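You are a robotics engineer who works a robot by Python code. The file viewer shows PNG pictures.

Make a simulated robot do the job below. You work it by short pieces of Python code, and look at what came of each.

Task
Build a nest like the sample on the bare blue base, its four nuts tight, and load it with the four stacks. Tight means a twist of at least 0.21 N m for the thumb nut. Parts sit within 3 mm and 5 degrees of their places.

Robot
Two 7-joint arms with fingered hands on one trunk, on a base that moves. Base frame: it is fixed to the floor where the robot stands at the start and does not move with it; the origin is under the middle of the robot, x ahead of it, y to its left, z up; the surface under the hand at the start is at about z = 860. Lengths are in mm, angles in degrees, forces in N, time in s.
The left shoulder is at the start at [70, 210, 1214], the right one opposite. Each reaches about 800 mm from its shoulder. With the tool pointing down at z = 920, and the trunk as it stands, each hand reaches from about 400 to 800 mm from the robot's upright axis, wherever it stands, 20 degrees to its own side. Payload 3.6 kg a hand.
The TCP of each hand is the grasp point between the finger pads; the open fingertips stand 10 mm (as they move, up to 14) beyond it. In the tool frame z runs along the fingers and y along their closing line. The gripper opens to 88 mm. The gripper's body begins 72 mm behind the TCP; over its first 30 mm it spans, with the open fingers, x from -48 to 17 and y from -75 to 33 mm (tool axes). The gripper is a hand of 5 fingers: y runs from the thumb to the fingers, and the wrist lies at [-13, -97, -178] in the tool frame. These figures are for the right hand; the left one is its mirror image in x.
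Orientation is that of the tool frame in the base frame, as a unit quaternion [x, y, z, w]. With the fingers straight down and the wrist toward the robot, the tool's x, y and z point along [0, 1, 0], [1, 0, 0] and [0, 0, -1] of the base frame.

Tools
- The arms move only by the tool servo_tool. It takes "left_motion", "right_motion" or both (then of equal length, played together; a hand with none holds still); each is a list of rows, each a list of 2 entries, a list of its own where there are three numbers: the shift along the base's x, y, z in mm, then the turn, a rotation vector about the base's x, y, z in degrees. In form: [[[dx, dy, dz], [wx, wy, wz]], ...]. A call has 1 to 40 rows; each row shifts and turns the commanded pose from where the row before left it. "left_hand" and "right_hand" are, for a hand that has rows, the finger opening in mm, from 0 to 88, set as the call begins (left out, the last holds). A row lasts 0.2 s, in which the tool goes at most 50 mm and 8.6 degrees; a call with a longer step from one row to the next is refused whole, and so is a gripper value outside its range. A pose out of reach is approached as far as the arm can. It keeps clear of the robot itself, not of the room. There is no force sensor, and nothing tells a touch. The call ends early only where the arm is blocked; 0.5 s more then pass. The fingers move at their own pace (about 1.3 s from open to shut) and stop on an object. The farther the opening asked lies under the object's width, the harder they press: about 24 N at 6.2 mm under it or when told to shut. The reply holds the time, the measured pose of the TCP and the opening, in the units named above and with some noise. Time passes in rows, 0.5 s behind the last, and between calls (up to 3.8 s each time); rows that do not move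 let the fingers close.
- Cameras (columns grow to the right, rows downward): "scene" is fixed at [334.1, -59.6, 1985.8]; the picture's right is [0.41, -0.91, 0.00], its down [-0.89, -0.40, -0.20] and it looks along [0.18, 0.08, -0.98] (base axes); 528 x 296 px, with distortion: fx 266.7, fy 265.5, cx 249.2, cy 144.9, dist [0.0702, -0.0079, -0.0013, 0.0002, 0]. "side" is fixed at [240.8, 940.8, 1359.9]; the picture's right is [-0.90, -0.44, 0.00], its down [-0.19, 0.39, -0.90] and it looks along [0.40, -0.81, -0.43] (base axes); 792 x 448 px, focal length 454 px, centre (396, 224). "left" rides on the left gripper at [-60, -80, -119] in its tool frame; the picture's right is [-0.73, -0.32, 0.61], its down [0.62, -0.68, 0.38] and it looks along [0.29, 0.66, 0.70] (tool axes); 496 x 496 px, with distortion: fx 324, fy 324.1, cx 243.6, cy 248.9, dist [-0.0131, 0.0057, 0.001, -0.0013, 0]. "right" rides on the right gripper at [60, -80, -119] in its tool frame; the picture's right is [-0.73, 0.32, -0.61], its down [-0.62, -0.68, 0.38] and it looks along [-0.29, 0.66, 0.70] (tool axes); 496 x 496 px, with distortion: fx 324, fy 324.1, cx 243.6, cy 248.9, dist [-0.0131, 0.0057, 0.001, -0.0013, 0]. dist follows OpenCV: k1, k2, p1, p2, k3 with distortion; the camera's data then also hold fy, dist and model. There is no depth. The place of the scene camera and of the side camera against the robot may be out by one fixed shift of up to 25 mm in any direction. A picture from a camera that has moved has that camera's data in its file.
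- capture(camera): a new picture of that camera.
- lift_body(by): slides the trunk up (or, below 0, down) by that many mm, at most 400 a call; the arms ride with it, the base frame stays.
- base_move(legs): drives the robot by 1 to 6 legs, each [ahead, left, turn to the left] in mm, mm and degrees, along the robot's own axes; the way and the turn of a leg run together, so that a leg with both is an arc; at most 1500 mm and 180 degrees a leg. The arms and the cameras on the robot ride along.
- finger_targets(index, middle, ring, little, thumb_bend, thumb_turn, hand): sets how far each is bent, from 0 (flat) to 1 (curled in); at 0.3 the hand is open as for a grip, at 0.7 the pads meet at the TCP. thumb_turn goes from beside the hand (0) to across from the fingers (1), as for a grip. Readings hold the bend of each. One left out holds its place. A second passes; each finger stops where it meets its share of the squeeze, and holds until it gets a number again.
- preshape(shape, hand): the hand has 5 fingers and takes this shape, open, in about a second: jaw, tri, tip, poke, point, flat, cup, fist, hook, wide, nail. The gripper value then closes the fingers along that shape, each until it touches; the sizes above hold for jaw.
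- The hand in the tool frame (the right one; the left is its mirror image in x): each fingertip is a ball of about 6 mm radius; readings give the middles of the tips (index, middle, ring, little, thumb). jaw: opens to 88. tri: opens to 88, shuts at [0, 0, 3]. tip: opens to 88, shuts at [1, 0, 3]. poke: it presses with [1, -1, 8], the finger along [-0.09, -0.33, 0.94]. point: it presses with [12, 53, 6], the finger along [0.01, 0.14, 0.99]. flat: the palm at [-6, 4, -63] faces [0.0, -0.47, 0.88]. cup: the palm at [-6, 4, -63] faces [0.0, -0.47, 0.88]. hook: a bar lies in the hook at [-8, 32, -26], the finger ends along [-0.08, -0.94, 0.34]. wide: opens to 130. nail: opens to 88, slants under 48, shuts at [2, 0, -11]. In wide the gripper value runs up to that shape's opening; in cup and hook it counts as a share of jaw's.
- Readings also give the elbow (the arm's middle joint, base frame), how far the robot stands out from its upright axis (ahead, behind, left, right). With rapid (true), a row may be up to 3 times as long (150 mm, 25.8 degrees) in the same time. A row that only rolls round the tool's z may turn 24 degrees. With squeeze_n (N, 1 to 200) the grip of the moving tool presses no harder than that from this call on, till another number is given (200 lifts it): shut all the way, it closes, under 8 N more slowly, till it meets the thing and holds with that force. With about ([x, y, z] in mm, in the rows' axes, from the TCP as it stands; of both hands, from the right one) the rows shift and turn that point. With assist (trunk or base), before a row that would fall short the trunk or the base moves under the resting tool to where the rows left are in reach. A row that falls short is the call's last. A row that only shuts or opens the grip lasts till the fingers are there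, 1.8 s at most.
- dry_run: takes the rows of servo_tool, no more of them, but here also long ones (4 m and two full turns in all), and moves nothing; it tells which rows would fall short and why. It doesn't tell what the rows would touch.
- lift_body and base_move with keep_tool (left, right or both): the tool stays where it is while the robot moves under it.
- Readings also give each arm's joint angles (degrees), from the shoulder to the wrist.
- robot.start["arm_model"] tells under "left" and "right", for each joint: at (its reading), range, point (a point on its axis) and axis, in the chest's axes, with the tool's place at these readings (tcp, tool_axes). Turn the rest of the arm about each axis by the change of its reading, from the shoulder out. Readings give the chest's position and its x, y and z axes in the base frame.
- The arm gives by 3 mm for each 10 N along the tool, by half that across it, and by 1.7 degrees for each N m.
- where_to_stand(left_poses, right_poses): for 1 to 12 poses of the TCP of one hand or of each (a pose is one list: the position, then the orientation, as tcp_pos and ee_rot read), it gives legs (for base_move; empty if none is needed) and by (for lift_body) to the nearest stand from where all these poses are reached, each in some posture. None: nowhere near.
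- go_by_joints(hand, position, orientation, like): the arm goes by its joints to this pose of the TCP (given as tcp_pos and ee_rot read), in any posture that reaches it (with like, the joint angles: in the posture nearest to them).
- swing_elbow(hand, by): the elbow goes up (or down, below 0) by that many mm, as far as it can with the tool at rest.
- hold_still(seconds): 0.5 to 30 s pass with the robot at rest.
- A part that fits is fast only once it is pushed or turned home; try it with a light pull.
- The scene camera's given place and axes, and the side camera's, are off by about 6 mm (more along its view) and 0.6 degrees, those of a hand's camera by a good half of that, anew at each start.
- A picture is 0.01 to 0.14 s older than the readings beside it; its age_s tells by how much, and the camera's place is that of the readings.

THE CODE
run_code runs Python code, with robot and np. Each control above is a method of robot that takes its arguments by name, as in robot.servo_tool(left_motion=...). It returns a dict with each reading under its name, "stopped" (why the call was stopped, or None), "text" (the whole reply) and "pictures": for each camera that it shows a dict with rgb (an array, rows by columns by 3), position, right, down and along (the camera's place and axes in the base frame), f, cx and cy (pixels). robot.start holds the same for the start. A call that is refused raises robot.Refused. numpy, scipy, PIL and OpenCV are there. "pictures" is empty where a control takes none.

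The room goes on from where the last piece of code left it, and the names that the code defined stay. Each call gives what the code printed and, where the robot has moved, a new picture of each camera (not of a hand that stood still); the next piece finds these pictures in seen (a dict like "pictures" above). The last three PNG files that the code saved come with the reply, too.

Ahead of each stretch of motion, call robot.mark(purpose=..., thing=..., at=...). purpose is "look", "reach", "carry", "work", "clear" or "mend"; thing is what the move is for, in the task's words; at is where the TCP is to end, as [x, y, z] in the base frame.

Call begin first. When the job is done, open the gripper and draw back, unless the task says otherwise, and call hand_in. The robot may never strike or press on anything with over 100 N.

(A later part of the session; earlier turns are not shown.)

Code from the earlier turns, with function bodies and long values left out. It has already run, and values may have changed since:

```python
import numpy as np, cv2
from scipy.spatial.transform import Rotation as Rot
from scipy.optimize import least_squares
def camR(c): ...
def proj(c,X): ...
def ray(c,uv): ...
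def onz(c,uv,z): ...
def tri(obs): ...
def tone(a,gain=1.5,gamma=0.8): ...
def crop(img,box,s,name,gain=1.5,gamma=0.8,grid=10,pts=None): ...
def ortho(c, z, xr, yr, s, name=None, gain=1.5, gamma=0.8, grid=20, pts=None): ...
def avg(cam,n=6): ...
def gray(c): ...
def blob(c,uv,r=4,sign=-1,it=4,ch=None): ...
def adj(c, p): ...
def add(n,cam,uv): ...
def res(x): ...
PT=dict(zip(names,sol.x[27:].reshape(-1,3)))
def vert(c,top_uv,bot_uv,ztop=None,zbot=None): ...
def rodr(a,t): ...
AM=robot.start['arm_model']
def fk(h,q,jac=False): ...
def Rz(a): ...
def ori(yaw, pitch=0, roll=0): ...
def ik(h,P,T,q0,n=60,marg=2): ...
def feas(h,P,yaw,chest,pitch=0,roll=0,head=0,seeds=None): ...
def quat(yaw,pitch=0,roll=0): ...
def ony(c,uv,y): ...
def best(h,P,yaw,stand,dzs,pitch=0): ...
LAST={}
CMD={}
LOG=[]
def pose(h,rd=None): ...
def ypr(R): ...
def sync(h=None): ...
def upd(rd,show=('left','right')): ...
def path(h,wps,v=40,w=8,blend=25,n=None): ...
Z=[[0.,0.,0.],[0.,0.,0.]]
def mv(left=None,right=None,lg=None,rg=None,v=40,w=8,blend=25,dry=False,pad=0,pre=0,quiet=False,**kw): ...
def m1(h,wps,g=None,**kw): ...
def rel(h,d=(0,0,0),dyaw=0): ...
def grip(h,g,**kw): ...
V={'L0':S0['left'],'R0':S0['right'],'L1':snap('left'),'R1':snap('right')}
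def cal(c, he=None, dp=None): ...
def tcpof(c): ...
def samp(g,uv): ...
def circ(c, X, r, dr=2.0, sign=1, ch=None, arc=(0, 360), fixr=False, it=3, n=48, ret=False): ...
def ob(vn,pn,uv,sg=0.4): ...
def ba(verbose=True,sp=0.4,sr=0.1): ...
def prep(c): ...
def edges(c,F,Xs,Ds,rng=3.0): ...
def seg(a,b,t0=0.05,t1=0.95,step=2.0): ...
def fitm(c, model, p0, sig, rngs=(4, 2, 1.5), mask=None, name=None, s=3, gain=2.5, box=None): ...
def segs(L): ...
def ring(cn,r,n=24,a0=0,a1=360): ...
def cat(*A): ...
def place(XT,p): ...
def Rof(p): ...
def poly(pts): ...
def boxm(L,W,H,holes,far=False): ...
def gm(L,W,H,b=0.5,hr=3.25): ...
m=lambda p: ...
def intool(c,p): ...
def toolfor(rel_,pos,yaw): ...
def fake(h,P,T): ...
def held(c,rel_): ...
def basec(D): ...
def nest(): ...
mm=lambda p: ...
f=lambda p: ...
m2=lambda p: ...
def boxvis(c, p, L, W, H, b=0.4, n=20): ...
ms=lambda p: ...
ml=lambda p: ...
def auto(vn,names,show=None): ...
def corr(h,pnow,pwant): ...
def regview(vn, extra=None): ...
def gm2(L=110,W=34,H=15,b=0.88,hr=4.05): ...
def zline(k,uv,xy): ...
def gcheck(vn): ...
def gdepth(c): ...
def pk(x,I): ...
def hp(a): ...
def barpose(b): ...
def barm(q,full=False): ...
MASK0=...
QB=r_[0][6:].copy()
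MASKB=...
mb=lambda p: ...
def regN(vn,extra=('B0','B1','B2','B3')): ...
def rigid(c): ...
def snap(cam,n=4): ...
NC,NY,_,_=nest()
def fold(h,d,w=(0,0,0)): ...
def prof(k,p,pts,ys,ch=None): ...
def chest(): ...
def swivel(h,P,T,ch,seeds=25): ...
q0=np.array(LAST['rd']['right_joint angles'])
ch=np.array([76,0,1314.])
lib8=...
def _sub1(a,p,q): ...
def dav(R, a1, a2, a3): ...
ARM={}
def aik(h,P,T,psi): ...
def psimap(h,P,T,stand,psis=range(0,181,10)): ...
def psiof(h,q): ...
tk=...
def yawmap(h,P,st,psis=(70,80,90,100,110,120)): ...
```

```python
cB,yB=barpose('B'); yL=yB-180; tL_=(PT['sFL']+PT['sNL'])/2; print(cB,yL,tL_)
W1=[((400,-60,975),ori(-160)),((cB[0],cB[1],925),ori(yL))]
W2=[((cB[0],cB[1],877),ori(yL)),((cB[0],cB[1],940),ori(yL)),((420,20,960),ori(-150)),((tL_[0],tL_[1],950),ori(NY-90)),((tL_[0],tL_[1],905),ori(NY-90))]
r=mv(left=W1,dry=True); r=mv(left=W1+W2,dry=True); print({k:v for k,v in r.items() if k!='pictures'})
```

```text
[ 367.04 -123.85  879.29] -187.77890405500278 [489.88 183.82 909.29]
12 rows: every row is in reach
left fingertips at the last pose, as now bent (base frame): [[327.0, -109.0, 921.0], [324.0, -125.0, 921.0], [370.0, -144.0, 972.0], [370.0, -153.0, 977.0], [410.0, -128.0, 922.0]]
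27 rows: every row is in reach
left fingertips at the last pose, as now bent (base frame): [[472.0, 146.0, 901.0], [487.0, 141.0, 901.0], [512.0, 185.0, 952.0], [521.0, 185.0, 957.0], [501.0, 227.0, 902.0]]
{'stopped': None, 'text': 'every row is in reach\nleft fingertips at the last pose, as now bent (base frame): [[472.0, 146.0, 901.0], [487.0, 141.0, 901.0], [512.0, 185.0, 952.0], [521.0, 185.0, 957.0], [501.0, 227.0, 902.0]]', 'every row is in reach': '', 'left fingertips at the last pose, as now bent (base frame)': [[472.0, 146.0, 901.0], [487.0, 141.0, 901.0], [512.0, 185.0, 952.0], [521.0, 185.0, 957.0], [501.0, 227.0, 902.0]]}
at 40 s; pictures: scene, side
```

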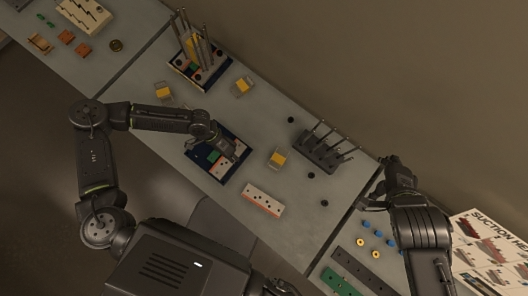

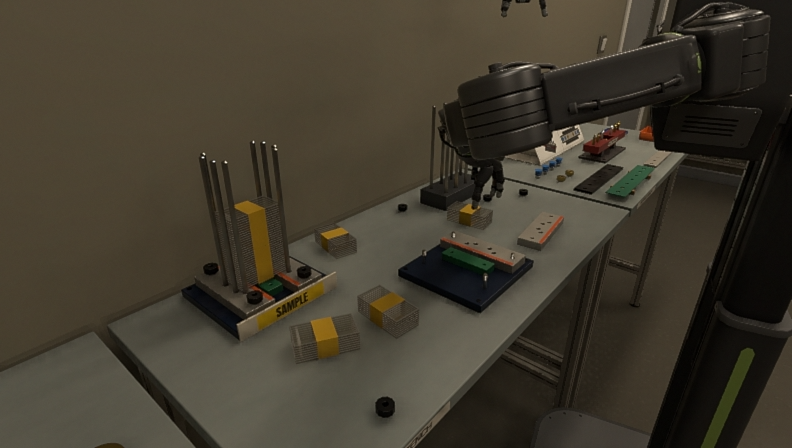

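```python
robot.mark(purpose='reach',thing='second bar with the orange stripe',at=[367,-124,877])
mv(left=W1,lg=78)
V['L23']=c=snap('left'); print(LAST['rd']['left_joint angles'])
crop(c,(0,0,496,496),2,'a.png',gain=2.2,grid=20,pts=[proj(cal(c),PT['B%d'%i]) for i in range(6)])
```

```text
t=43.4 left pos [ 369.3 -123.1  927.1] ypr [172.13   0.06   0.25] gap 79.4 err [2.3 0.8 2.1] rot [-0.24  0.1  -0.09]
["left joints allow a turn about the tool's z of: [20.0, -70.0]"]
[70.1, -10.8, -107.9, 71.2, 111.9, -80.9, -109.8]
at 43 s; pictures: scene, left, side, a.png
```

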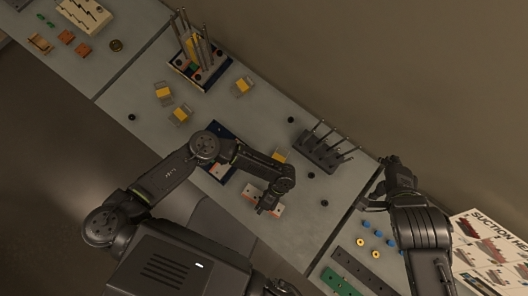

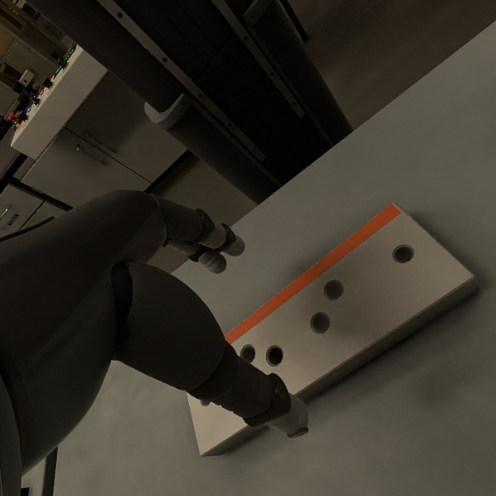

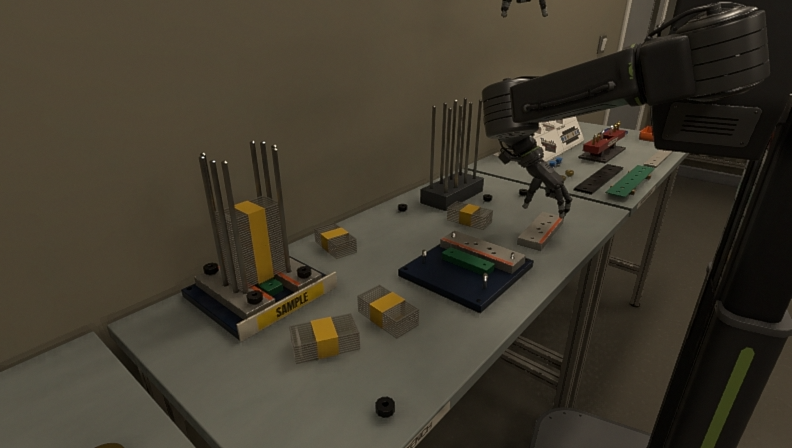

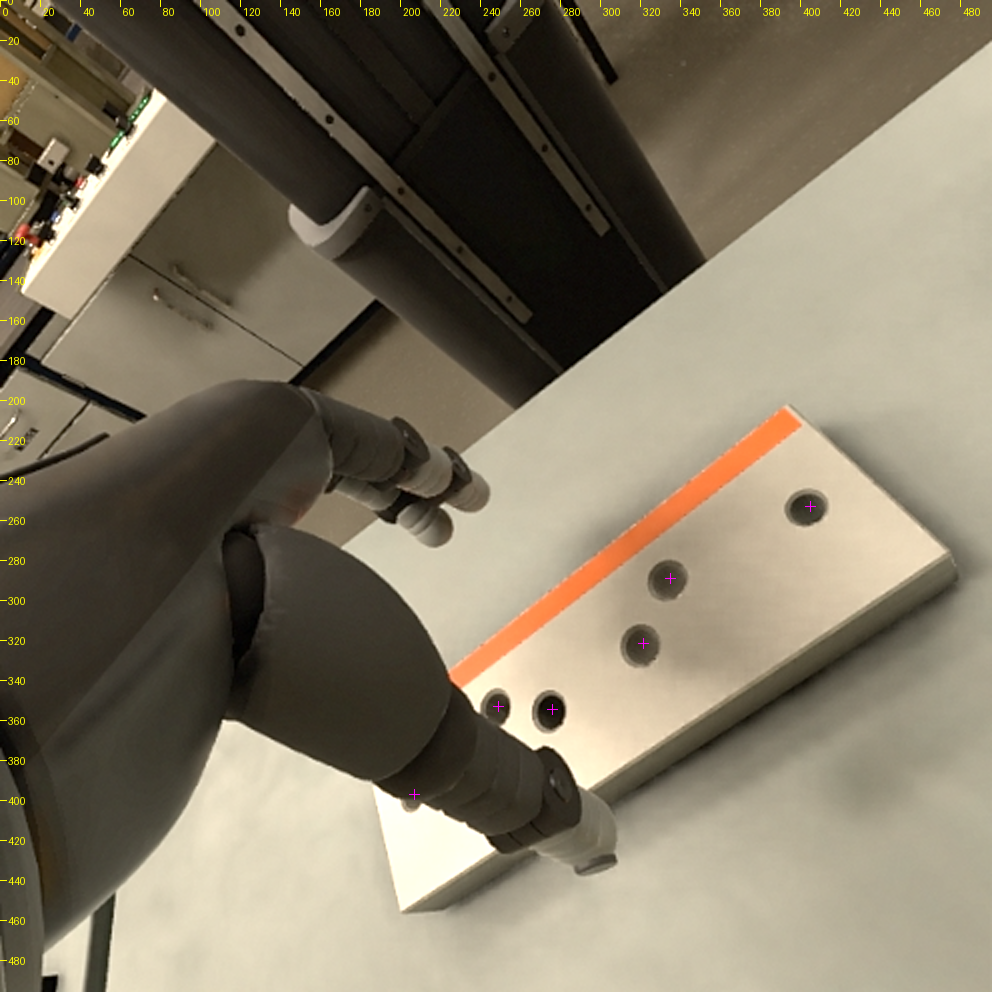

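```python
auto('L23',['B0','B1','B2','B3']); ba(1,sp=0.5)
cB,yB=barpose('B')
def barm2(q):
    s0,s1,sl,wf,wn,hb,le,r1,r2,xa,ya,xb,yb=QB; wt,hb,s0=q
    S=[((s0,-sl,0),(s0,sl,0),50,.02,.98),((s1,-sl,0),(s1,sl,0),60,.02,.98),((s0,-sl,0),(s1,-sl,0),6,.2,.8),((s0,sl,0),(s1,sl,0),6,.2,.8),((wt,-le,0),(wt,le,0),50,.02,.98),((29.4,-le,-hb),(29.4,le,-hb),40,.02,.98),((-18,-le,0),(27,-le,0),14,.05,.95),((-18,le,0),(27,le,0),14,.05,.95)]
    return cat(segs(S),*[ring((x,y*s,-0.7),r,20) for x,y,r in [(0,74,r1),(xa,ya,r2),(xb,yb,r2)] for s in(-1,1)])
r_=fitm(cal(V['L23']),lambda p:place(barm2(p[6:]),p),[*cB[:2],cB[2]+.3,yB,0,0,29.4,19,-28.3],[.5,.5,.1,.2,.01,.01,1,2,.5],rngs=(3,2,1.5),mask=MASK0,name='a.png',s=3,gain=1.8); print(r_)
BM2=barm2(r_[0][6:]); mb2=lambda p:place(BM2,p); pB=r_[0][:6]
print(tcpof(V['L23'])[0]-CMD['left'][0])
mv(left=[((pB[0]-0.5,pB[1],pB[2]-3.5),ori(pB[3]-180))],v=25)
grip('left',0)
robot.mark(purpose='carry',thing='second bar onto the left pair of studs, stripe inward',at=[490,184,903])
mv(left=[rel('left',(0,0,60))],v=25,pre=1)
V['L24']=c=snap('left'); print(c['tips'][[0,1,4]].tolist())
ph=pB+np.r_[tcpof(c)[0]-[pB[0]-.5,pB[1],pB[2]-3.5],0,0,0]
r_=fitm(cal(c),mb2,ph,[1,1,1,1,1,1],rngs=(5,3,2,1.5),mask=MASKB,name='b.png',s=2.5,gain=1.8); print(r_,r_[0]-ph)
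Brel=intool(c,r_[0]); print(Brel[0])
```

```text
L23 B0 [-2.5  0.3] 5.18 0.1
   L23 B1 [-2.2  0.5] 6.0 0.07
   L23 B2 [-2.3  0.6] 6.04 0.08
   L23 B3 [-2.1  0.6] 6.03 0.09
cost 48.0 n 516
left [-3.16  1.02 -2.19  0.09  0.16  0.26] +- [0.39 0.33 1.09 0.07 0.08 0.08]
right [-0.34  0.3  -0.46  0.13 -0.01  0.03] +- [1.7  1.76 1.67 0.19 0.2  0.2 ]
  side0 rms 0.35 max 1.44 sNR 
(array([ 366.43, -123.94,  878.99,   -7.82,   -0.  ,    0.  ,   28.27,   17.78,  -27.98]), array([0.07, 0.06, 0.1 , 0.02, 0.01, 0.01, 0.05, 0.2 , 0.07]), (269, 0.24))
[ 1.38  0.17 -0.29]
t=44.6 left pos [ 367.3 -123.1  874.5] ypr [172.13   0.06   0.25] gap 79.4 err [ 1.4  0.8 -1. ] rot [-0.24  0.1  -0.05]
["left joints allow a turn about the tool's z of: [10.0, -180.0]"]
t=46.6 left pos [ 367.3 -123.3  874.2] ypr [172.13  -0.1    0.24] gap 46.3 err [ 1.4  0.6 -1.3] rot [-0.25 -0.06 -0.05]
 tips [[-8.0, 32.2, 2.5], [6.5, 32.1, 3.2], [21.0, -6.4, -50.9], [29.8, -6.8, -55.9], [0.8, -32.4, 1.7]]
t=48.1 left pos [ 367.2 -121.9  936.5] ypr [172.13  -0.1    0.24] gap 45.4 err [1.3 2.  1. ] rot [-0.25 -0.06 -0.05]
["left joints allow a turn about the tool's z of: [20.0, -70.0]"]
[[-8.0, 32.2, 2.5], [7.5, 32.3, 2.7], [0.1, -31.7, 3.5]]
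(array([ 366.16, -123.19,  941.48,   -7.67,    0.73,    0.16]), array([0.04, 0.05, 0.07, 0.03, 0.06, 0.1 ]), (241, 0.27)) [-0.79  0.22  0.15  0.15  0.73  0.16]
[-0.17  0.32 -3.65]
at 48 s; pictures: scene, left, side, a.png, b.png
```

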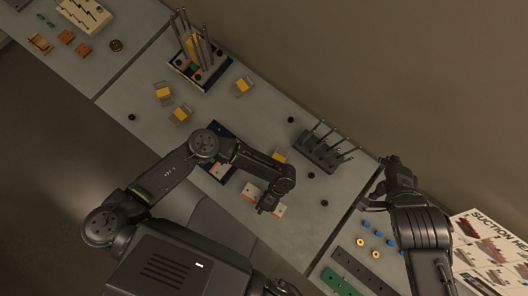

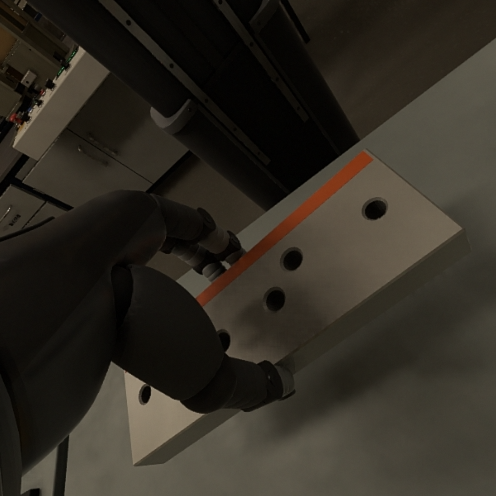

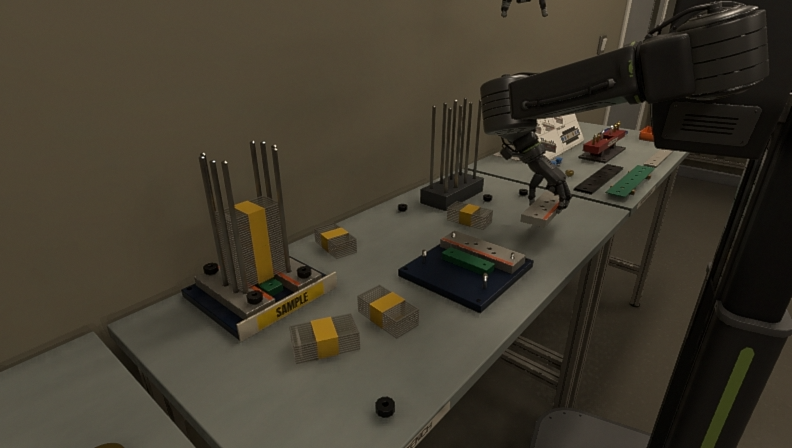

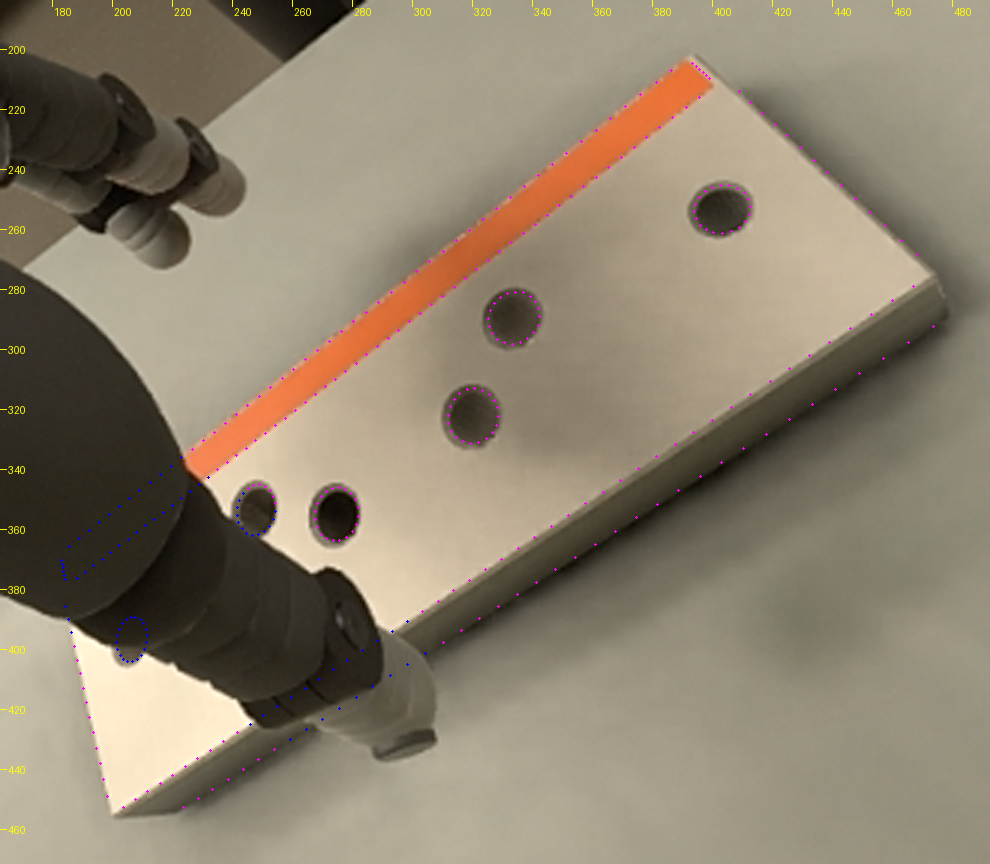

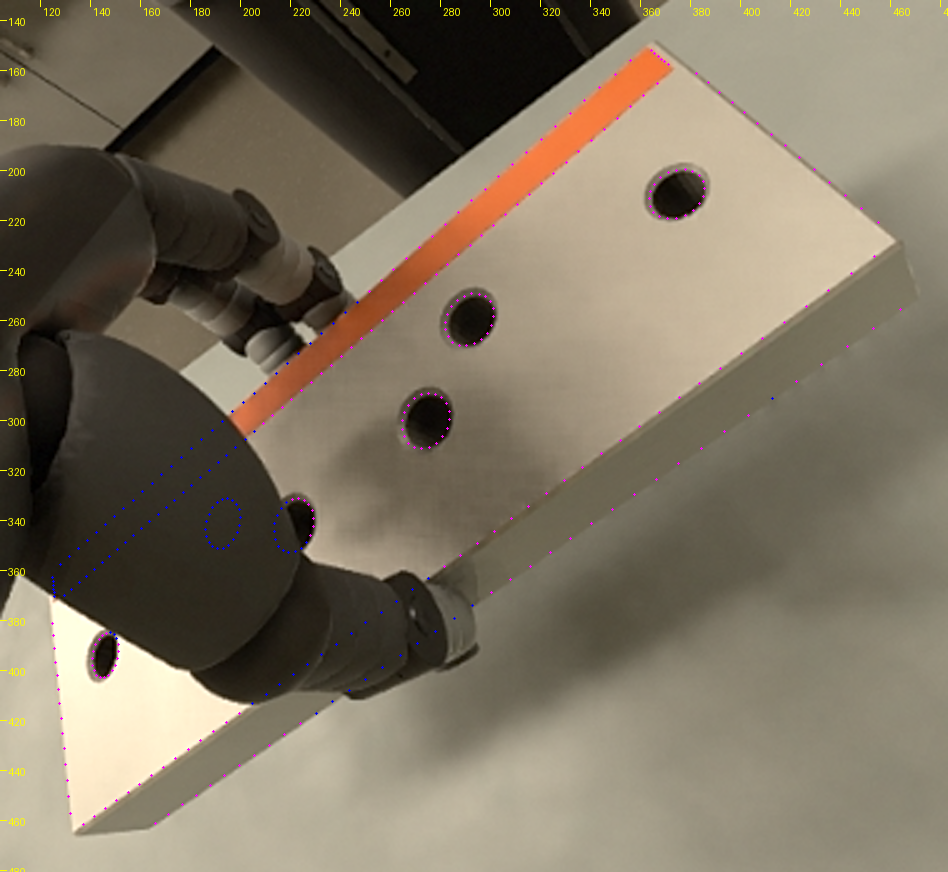

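```python
NC,NY,_,_=nest(); tL_=(PT['sFL']+PT['sNL'])/2
P,T=toolfor(Brel,[tL_[0],tL_[1],tL_[2]+20+5],NY+90); print(P,ypr(T))
mv(left=[((410,-10,960),ori(-155)),(P+[-8,-25,25],Rz(-8)@T),(P,T)])
V['L25']=c=snap('left')
auto('L25',['sNR']); regview('L25')
ph=held(c,Brel)
r_=fitm(cal(c),mb2,ph,[1,1,1,1,1,1],rngs=(5,3,2,1.5),mask=MASKB,name='a.png',s=2.2,gain=1.6,box=(80,60,496,496)); print(r_,r_[0]-ph); pj=r_[0]
for n,y in [('sNL',74),('sFL',-74)]: print(n,Rof(pj)@[0,y,-20]+pj[:3]-PT[n])
print(tcpof(c)[0]-CMD['left'][0])
```

```text
[490.12 184.13 930.64] [-104.5    -0.09    0.84]
t=51.9 left pos [491.7 184.7 931.3] ypr [-104.36   -0.11    0.91] gap 45.0 err [1.6 0.6 0.7] rot [ 0.01 -0.07  0.14]
["left joints allow a turn about the tool's z of: [140.0, -30.0]"]
   L25 sNR [ 0.3 -0.7] 2.55 0.09
  dp [ 0.33  0.01 -0.13  0.01 -0.02  0.03] res 0.24
(array([488.87, 180.83, 932.48,  77.12,  -3.48,  12.7 ]), array([0.05, 0.08, 0.11, 0.09, 0.13, 0.23]), (166, 0.49)) [-1.42 -1.67 -2.32  1.41 -3.22 12.76]
sNL [-1.02 -9.42 -0.76]
sFL [-0.54 -5.76  8.2 ]
[ 0.48 -1.37  0.52]
at 52 s; pictures: scene, left, side, a.png
```

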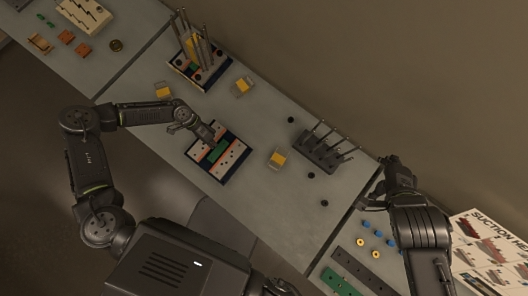

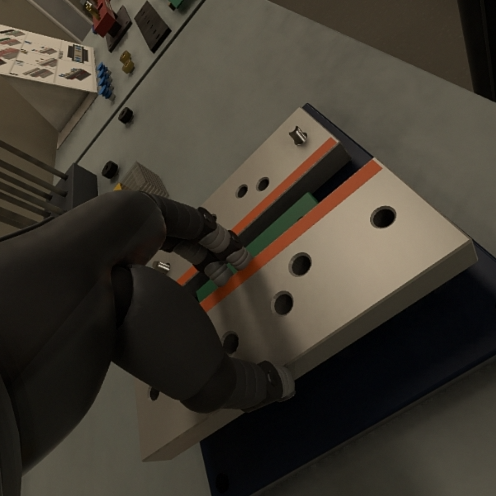

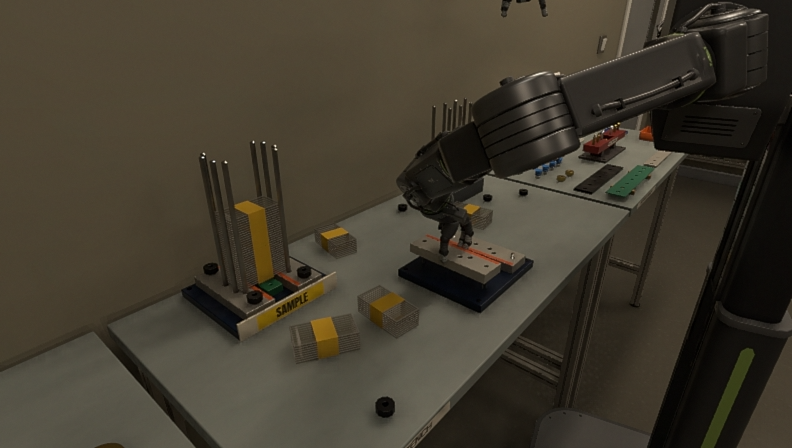

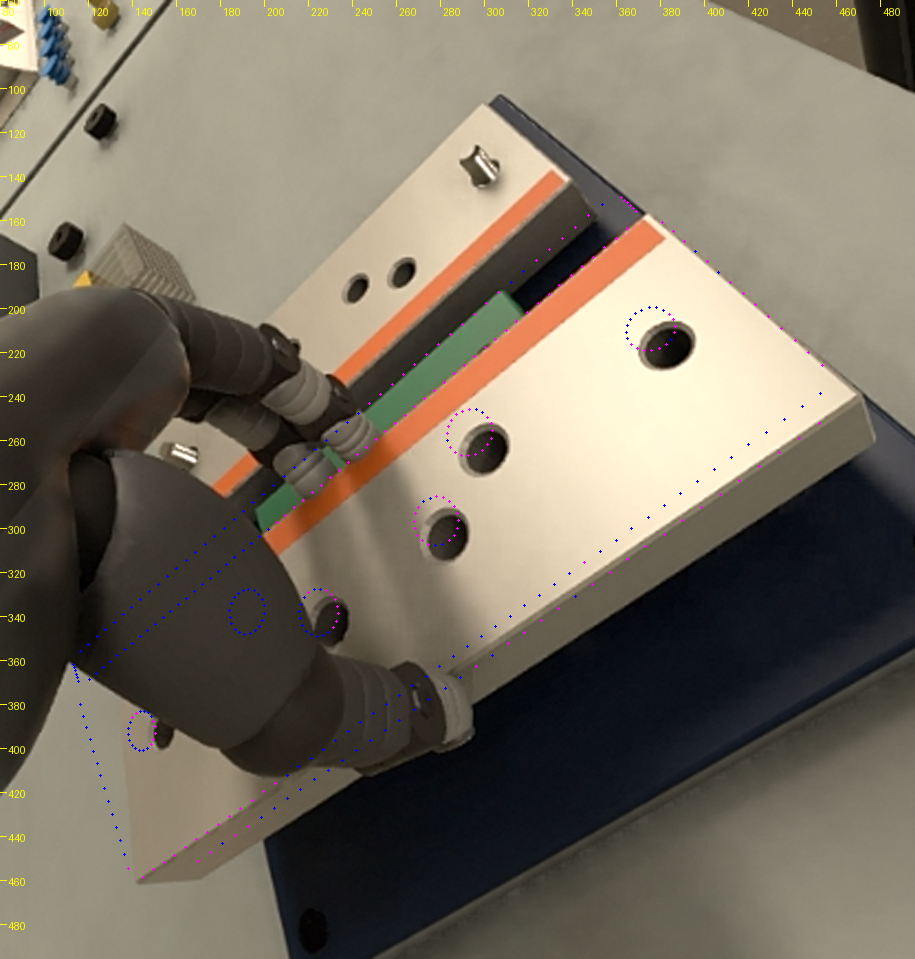

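```python
def pnp(k,X,U,p0,sig):
    f=lambda p:np.r_[(proj(k,np.array(X)@Rof(p).T+p[:3])-np.array(U)).ravel()/0.6,(p-p0)/np.array(sig)]
    s=least_squares(f,p0,loss='soft_l1'); print('pnp',s.x,np.abs(s.fun).max().round(1)); return s.x
X=[(0,74,0),(-7.06,33.6,0),(3.9,17,0),(29,-90,-.4),(-28.3,89.6,-.4),(29,89.6,-.4)]; U=[(383,216.3),(300,263.7),(282,302),(142.5,460.5),(374,157),(471.5,239)]
p=pnp(cal(c),X,U,ph,[3,3,6,3,5,5])
r_=fitm(cal(c),mb2,p,[1,1,1,1,1,1],rngs=(3,2,1.5),mask=MASKB,name='a.png',s=2.2,gain=1.6,box=(80,60,496,496)); print(r_,r_[0]-ph); pj=r_[0]
for n,y in [('sNL',74),('sFL',-74)]: print(n,Rof(pj)@[0,y,-20]+pj[:3]-PT[n])
print(intool(c,pj)[0],c['tips'][[0,1,4]].tolist())
# bar A as a landmark
pA2=np.r_[(PT['sFR']+PT['sNR'])[:2]/2,897.7,NY-90,0,0]
print(pA2)
crop(snap('side'),(390,205,545,320),7,'b.png',gain=2.2)
```

```text
pnp [489.39 182.34 928.14  74.64  -0.51  -1.23] 2.0
(array([489.04, 183.43, 929.79,  74.51,  -0.37,  -0.85]), array([0.04, 0.04, 0.06, 0.03, 0.05, 0.08]), (245, 0.16)) [-1.25  0.93 -5.01 -1.2  -0.12 -0.79]
sNL [-0.13  1.27  0.03]
sFL [-1.03 -1.65  0.99]
[-1.71 -0.26  1.33] [[-8.0, 32.2, 2.5], [7.1, 31.7, 2.5], [0.3, -33.2, 2.9]]
[ 462.69   77.39  897.7  -104.3     0.      0.  ]
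at 52 s; pictures: a.png, b.png
```

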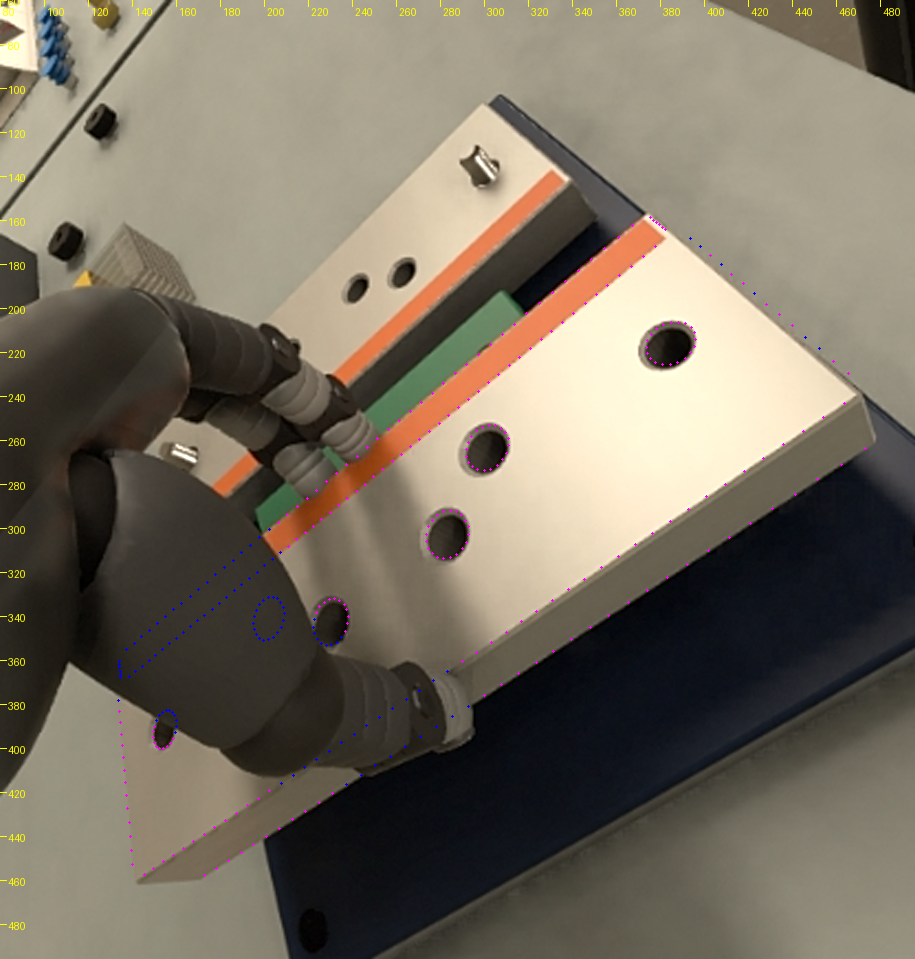

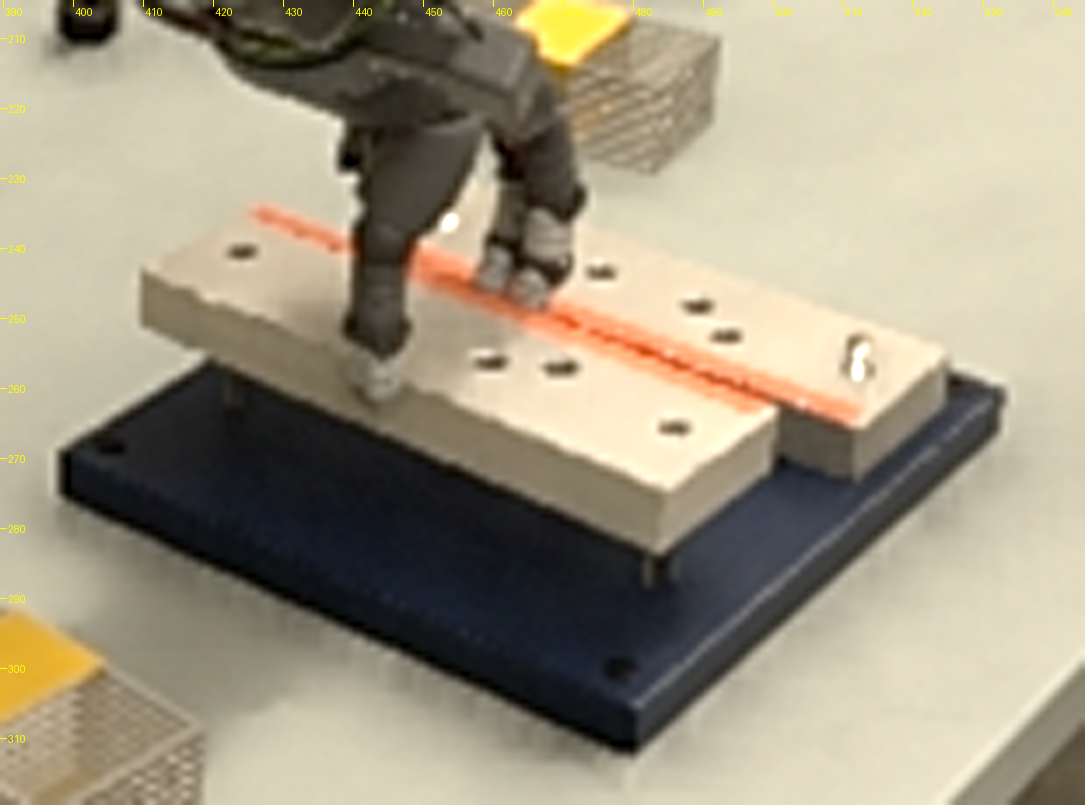

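```python
sv=snap('side'); ks=cal(sv); k=cal(c)
HBs=[(0,-74),(3.9,17),(-7.06,33.6),(0,74)]
Us=[blob(sv,uv,2.6) for uv in [(424.2,240.3),(459.7,256.2),(469.7,257),(486,265.5)]]
Ul=[]
for h_,r in [((0,74),5.3),((-7.06,33.6),6.0),((3.9,17),6.0)]:
    X_,rr,e=circ(k,Rof(pj)@np.r_[h_,0]+pj[:3],r,dr=0.6); print(rr,e); Ul.append(proj(k,X_))
def f(p):
    a_=proj(ks,np.array([np.r_[h_,-0.4] for h_ in HBs])@Rof(p).T+p[:3])-Us
    b_=proj(k,np.array([(0,74,0),(-7.06,33.6,0),(3.9,17,0)])@Rof(p).T+p[:3])-Ul
    c_=proj(k,np.array(X[3:])@Rof(p).T+p[:3])-U[3:]
    return np.r_[a_.ravel()/0.25,b_.ravel()/0.3,c_.ravel()/1.0,(p-pj)/[1,1,1,.3,.4,.7]]
s=least_squares(f,pj); print(s.x,s.fun.round(1)); pk_=s.x
for n,y in [('sNL',74),('sFL',-74)]: print(n,Rof(pk_)@[0,y,-20]+pk_[:3]-PT[n])
```

```text
5.149167427222397 0.06406241485657826
6.015463010526168 0.08064924794104478
5.669038868529708 0.10365349491122666
[489.68 182.59 928.6   74.64  -0.48  -0.77] [ 1.8  0.9  1.1 -0.1  1.5 -0.7  0.7  0.3 -0.5 -0.1  1.3 -0.9 -1.3  1.6 -0.5  1.1  0.7 -0.5 -0.3  0.9  0.6 -0.8 -1.2  0.4 -0.3  0.1]
sNL [ 0.5   0.23 -1.3 ]
sFL [-0.32 -2.37 -0.06]
at 52 s; pictures: none, as the robot has not moved
```

```python
pm=(pk_+pj)/2
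w_=corr('left',pm,np.array([tL_[0],tL_[1],pm[2]+0.3,NY+90,pm[4]*0.5,pm[5]*0.5]))
P0,T0=CMD['left']; r0=[[[float(t) for t in w_[0]-P0],[float(t) for t in np.degrees(Rot.from_matrix(w_[1]@T0.T).as_rotvec())]],Z]
r0+=[[[0,0,-d],[0,0,0]] for d in (2,3,5)]
rd=robot.servo_tool(left_motion=r0); CMD['left']=(w_[0]-[0,0,10],w_[1]); upd(rd,['left'])
Brel=intool(c,pm)
V['L26']=c=snap('left'); ph=held(c,Brel)
r_=fitm(cal(c),mb2,ph,[1,1,1,1,1,1],rngs=(3,2,1.5),mask=MASKB,name='a.png',s=2.2,gain=1.6,box=(80,60,496,496)); print(r_,r_[0]-ph)
crop(snap('side'),(390,205,545,320),7,'b.png',gain=2.2)
```

```text
t=53.5 left pos [492.1 184.8 920.6] ypr [-103.67    0.3     0.38] gap 45.5 err [ 1.5 -0.2 -0.3] rot [ 0.07  0.23 -0.29]
(array([488.12, 184.72, 919.25,  75.97,  -1.6 ,  -0.47]), array([0.03, 0.03, 0.05, 0.03, 0.05, 0.07]), (253, 0.11)) [-1.07  0.35  0.59  0.58 -1.91 -0.13]
at 53 s; pictures: scene, left, side, a.png, b.png
```

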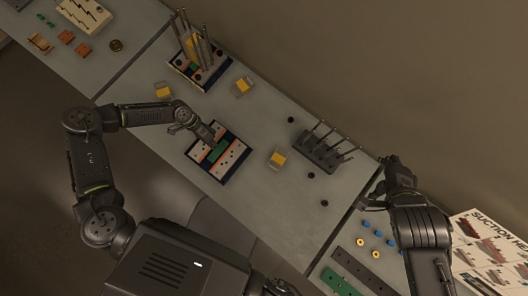

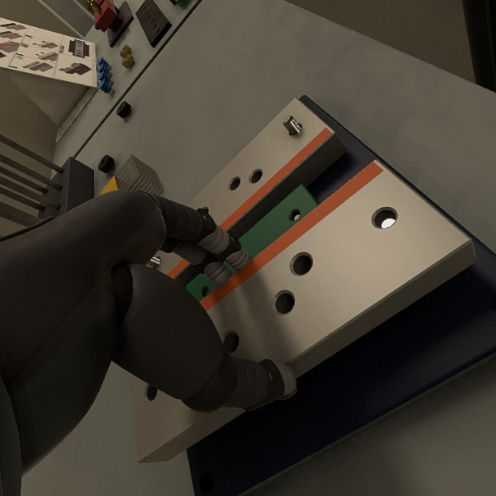

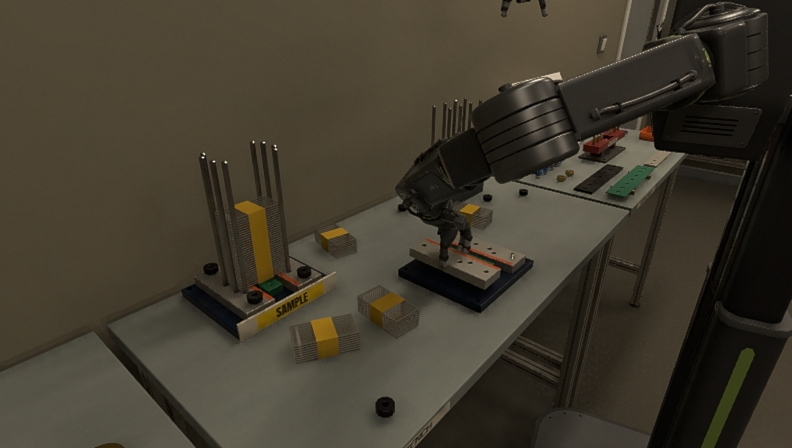

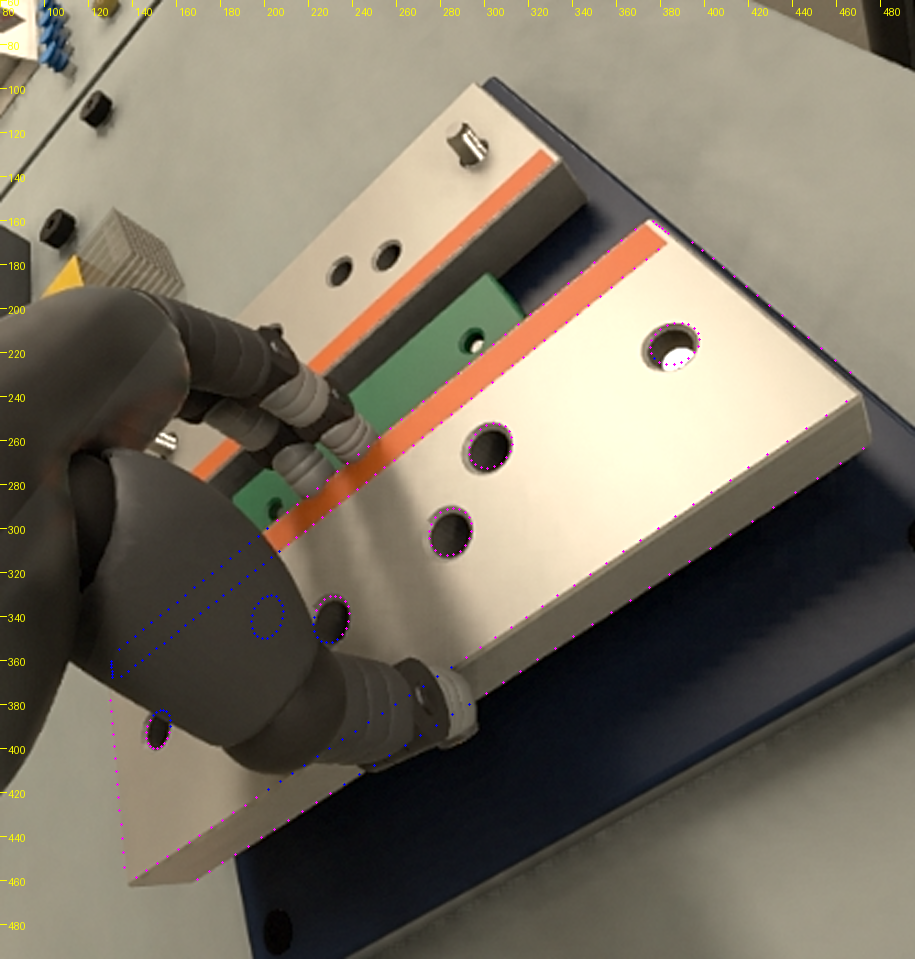

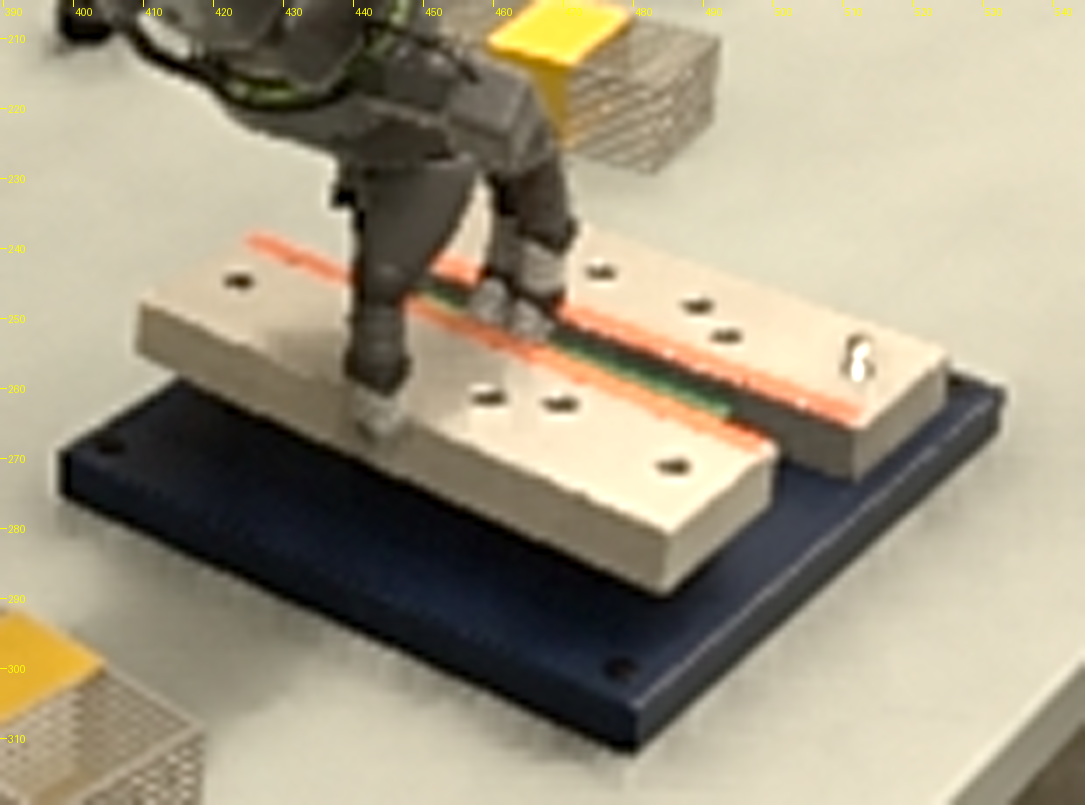

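```python
P0,T0=CMD['left']
mv(left=[(np.r_[P0[:2],902.5],T0)],v=7)
V['L27']=c=snap('left'); ph=held(c,Brel)
r_=fitm(cal(c),mb2,ph,[1,1,1,1,1,1],rngs=(4,3,2,1.5),mask=MASKB); print(r_,r_[0]-ph)
robot.mark(purpose='clear',thing='second bar',at=[490,184,940])
grip('left',72)
V['L28']=c=snap('left')
p0=np.r_[tL_[:2],897.7,NY+90,0,0]
r_=fitm(cal(c),mb2,p0,[1,1,1,1,1,1],rngs=(4,3,2,1.5),mask=MASK0,name='a.png',s=2.2,gain=1.6,box=(80,60,496,496)); print(r_)
crop(snap('side'),(390,205,545,320),7,'b.png',gain=2.2)
```

```text
t=54.8 left pos [490.9 185.6 902.9] ypr [-103.67    0.4     0.51] gap 45.2 err [0.3 0.6 0.4] rot [-0.06  0.13 -0.29]
["left joints allow a turn about the tool's z of: [140.0, -30.0]"]
(array([487.85, 185.62, 901.16,  75.58,  -1.63,  -0.22]), array([0.04, 0.04, 0.06, 0.03, 0.05, 0.08]), (252, 0.2)) [-0.27 -0.23  0.41  0.12 -1.8   0.18]
t=56.4 left pos [490.6 190.5 903.5] ypr [-103.44    0.05    0.58] gap 75.2 err [0.  5.5 1. ] rot [ 0.27 -0.02 -0.06]
 tips [[-8.4, 40.2, 4.6], [8.2, 42.8, 3.1], [21.9, -6.2, -47.6], [30.9, -6.4, -54.6], [0.1, -42.6, 1.8]]
(array([489.41, 184.74, 898.2 ,  75.63,   0.24,  -0.11]), array([0.04, 0.05, 0.08, 0.04, 0.06, 0.09]), (247, 0.24))
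at 56 s; pictures: scene, right, left, side, a.png, b.png
```

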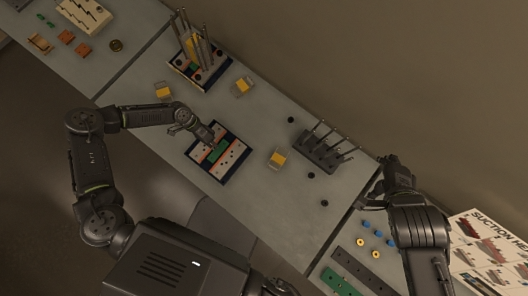

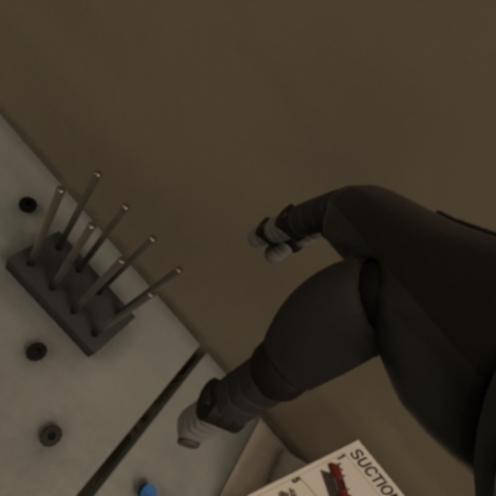

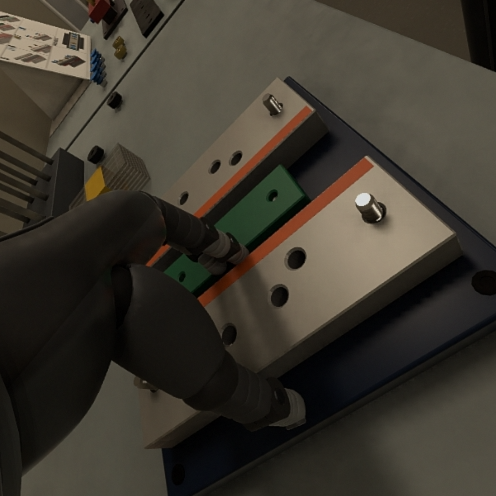

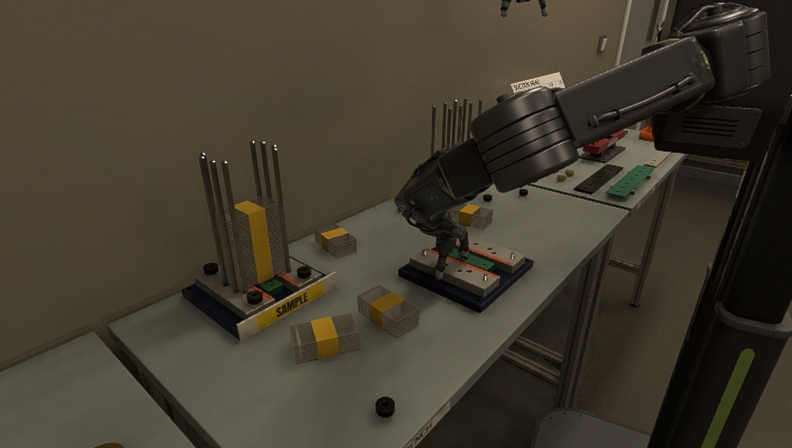

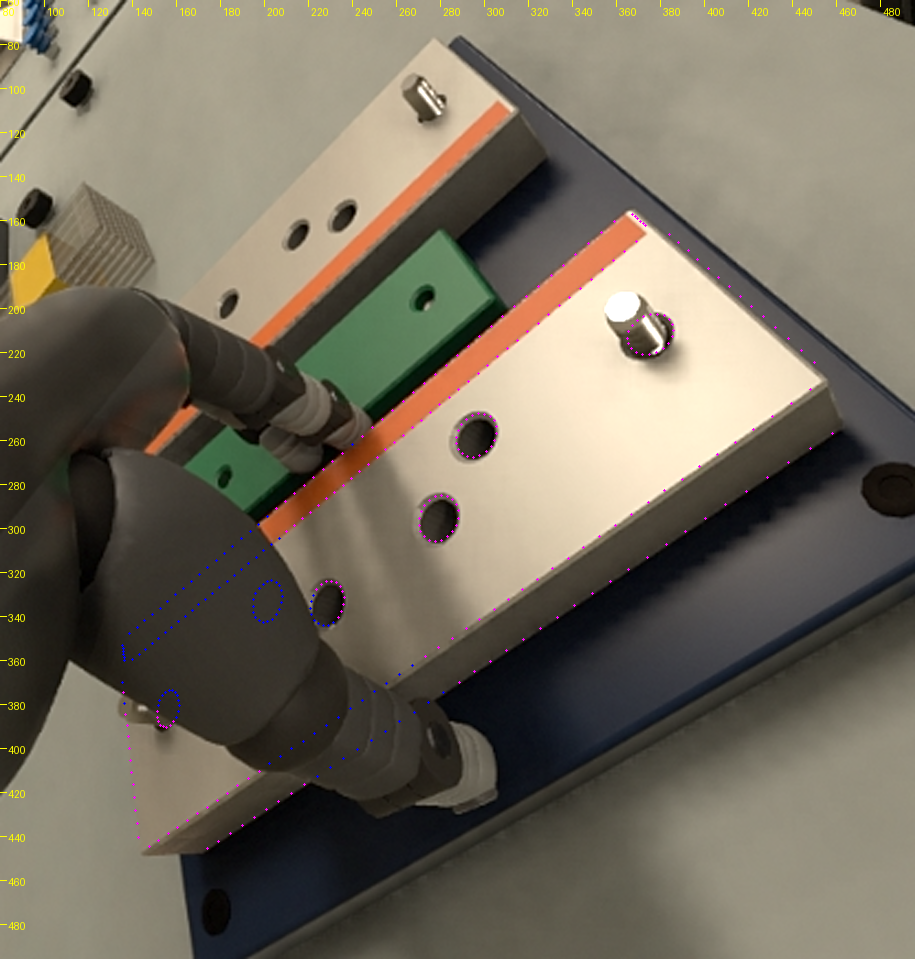

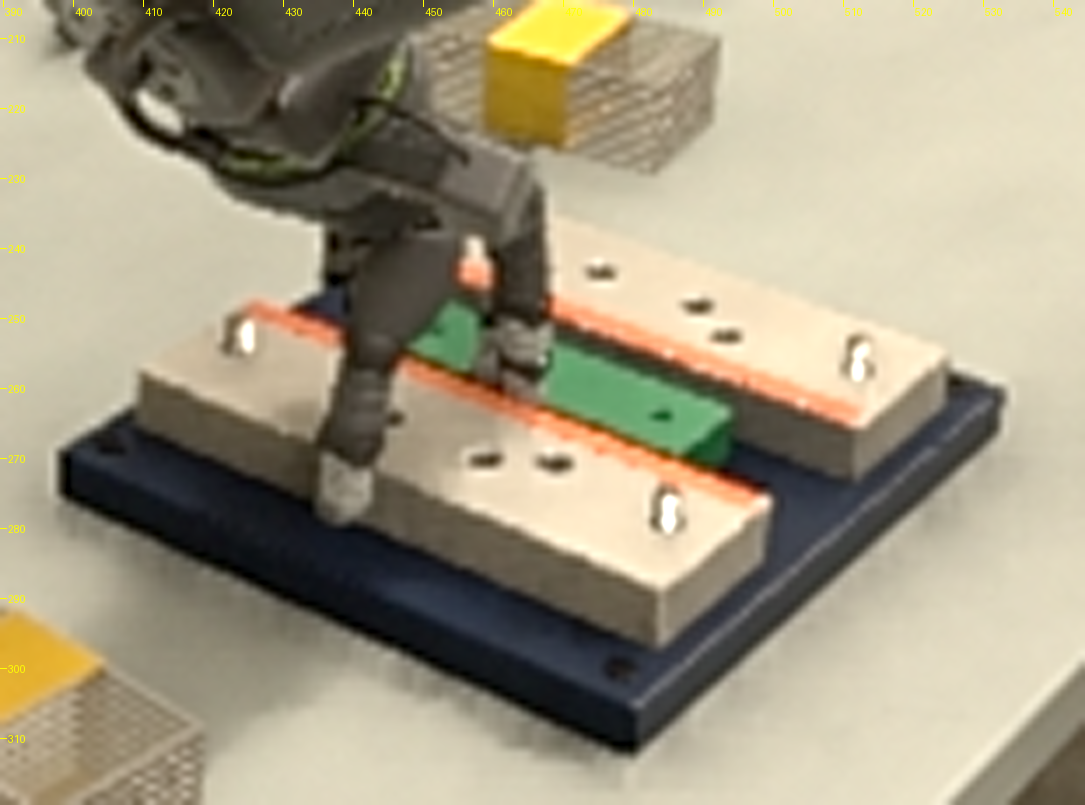

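```python
n4=PT['n4']; print(n4)
robot.mark(purpose='reach',thing='thumb nut at the left front',at=[float(n4[0]),float(n4[1]),872])
W=[rel('left',(0,0,50)),((475,380,975),ori(-45)),((n4[0],n4[1],920),ori(5))]
mv(left=W+[((n4[0],n4[1],872),ori(5)),((n4[0],n4[1],940),ori(5)),((418,202,945),ori(5)),((418,202,915),ori(5)),((418,202,915),ori(-80))],dry=True)
mv(left=[rel('left',(0,0,8))],v=8,quiet=True)
mv(left=W,lg=50)
V['L29']=c=snap('left'); print(LAST['rd']['left_joint angles'],psiof('left',LAST['rd']['left_joint angles']))
crop(c,(150,200,450,496),3,'a.png',gain=2.5,grid=20,pts=[proj(cal(c),n4),proj(cal(c),np.r_[n4[:2],876.2])])
crop(snap('side'),(390,205,545,320),7,'b.png',gain=2.2)
```

```text
[460.94 538.01 868.25]
39 rows: every row is in reach
left fingertips at the last pose, as now bent (base frame): [[419.0, 163.0, 910.0], [434.0, 162.0, 912.0], [438.0, 213.0, 962.0], [448.0, 214.0, 969.0], [411.0, 245.0, 913.0]]
["left joints allow a turn about the tool's z of: [140.0, -30.0]"]
t=61.2 left pos [461.2 538.8 918.6] ypr [ 5.11  0.24 -0.09] gap 49.6 err [ 0.3  0.8 -1.4] rot [-0.07 -0.25  0.11]
["left joints allow a turn about the tool's z of: [0.0, 0.0]"]
[67.2, 93.3, -110.9, 94.0, 65.2, -10.0, 27.6] 124.49688218967385
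at 61 s; pictures: scene, left, side, a.png, b.png
```

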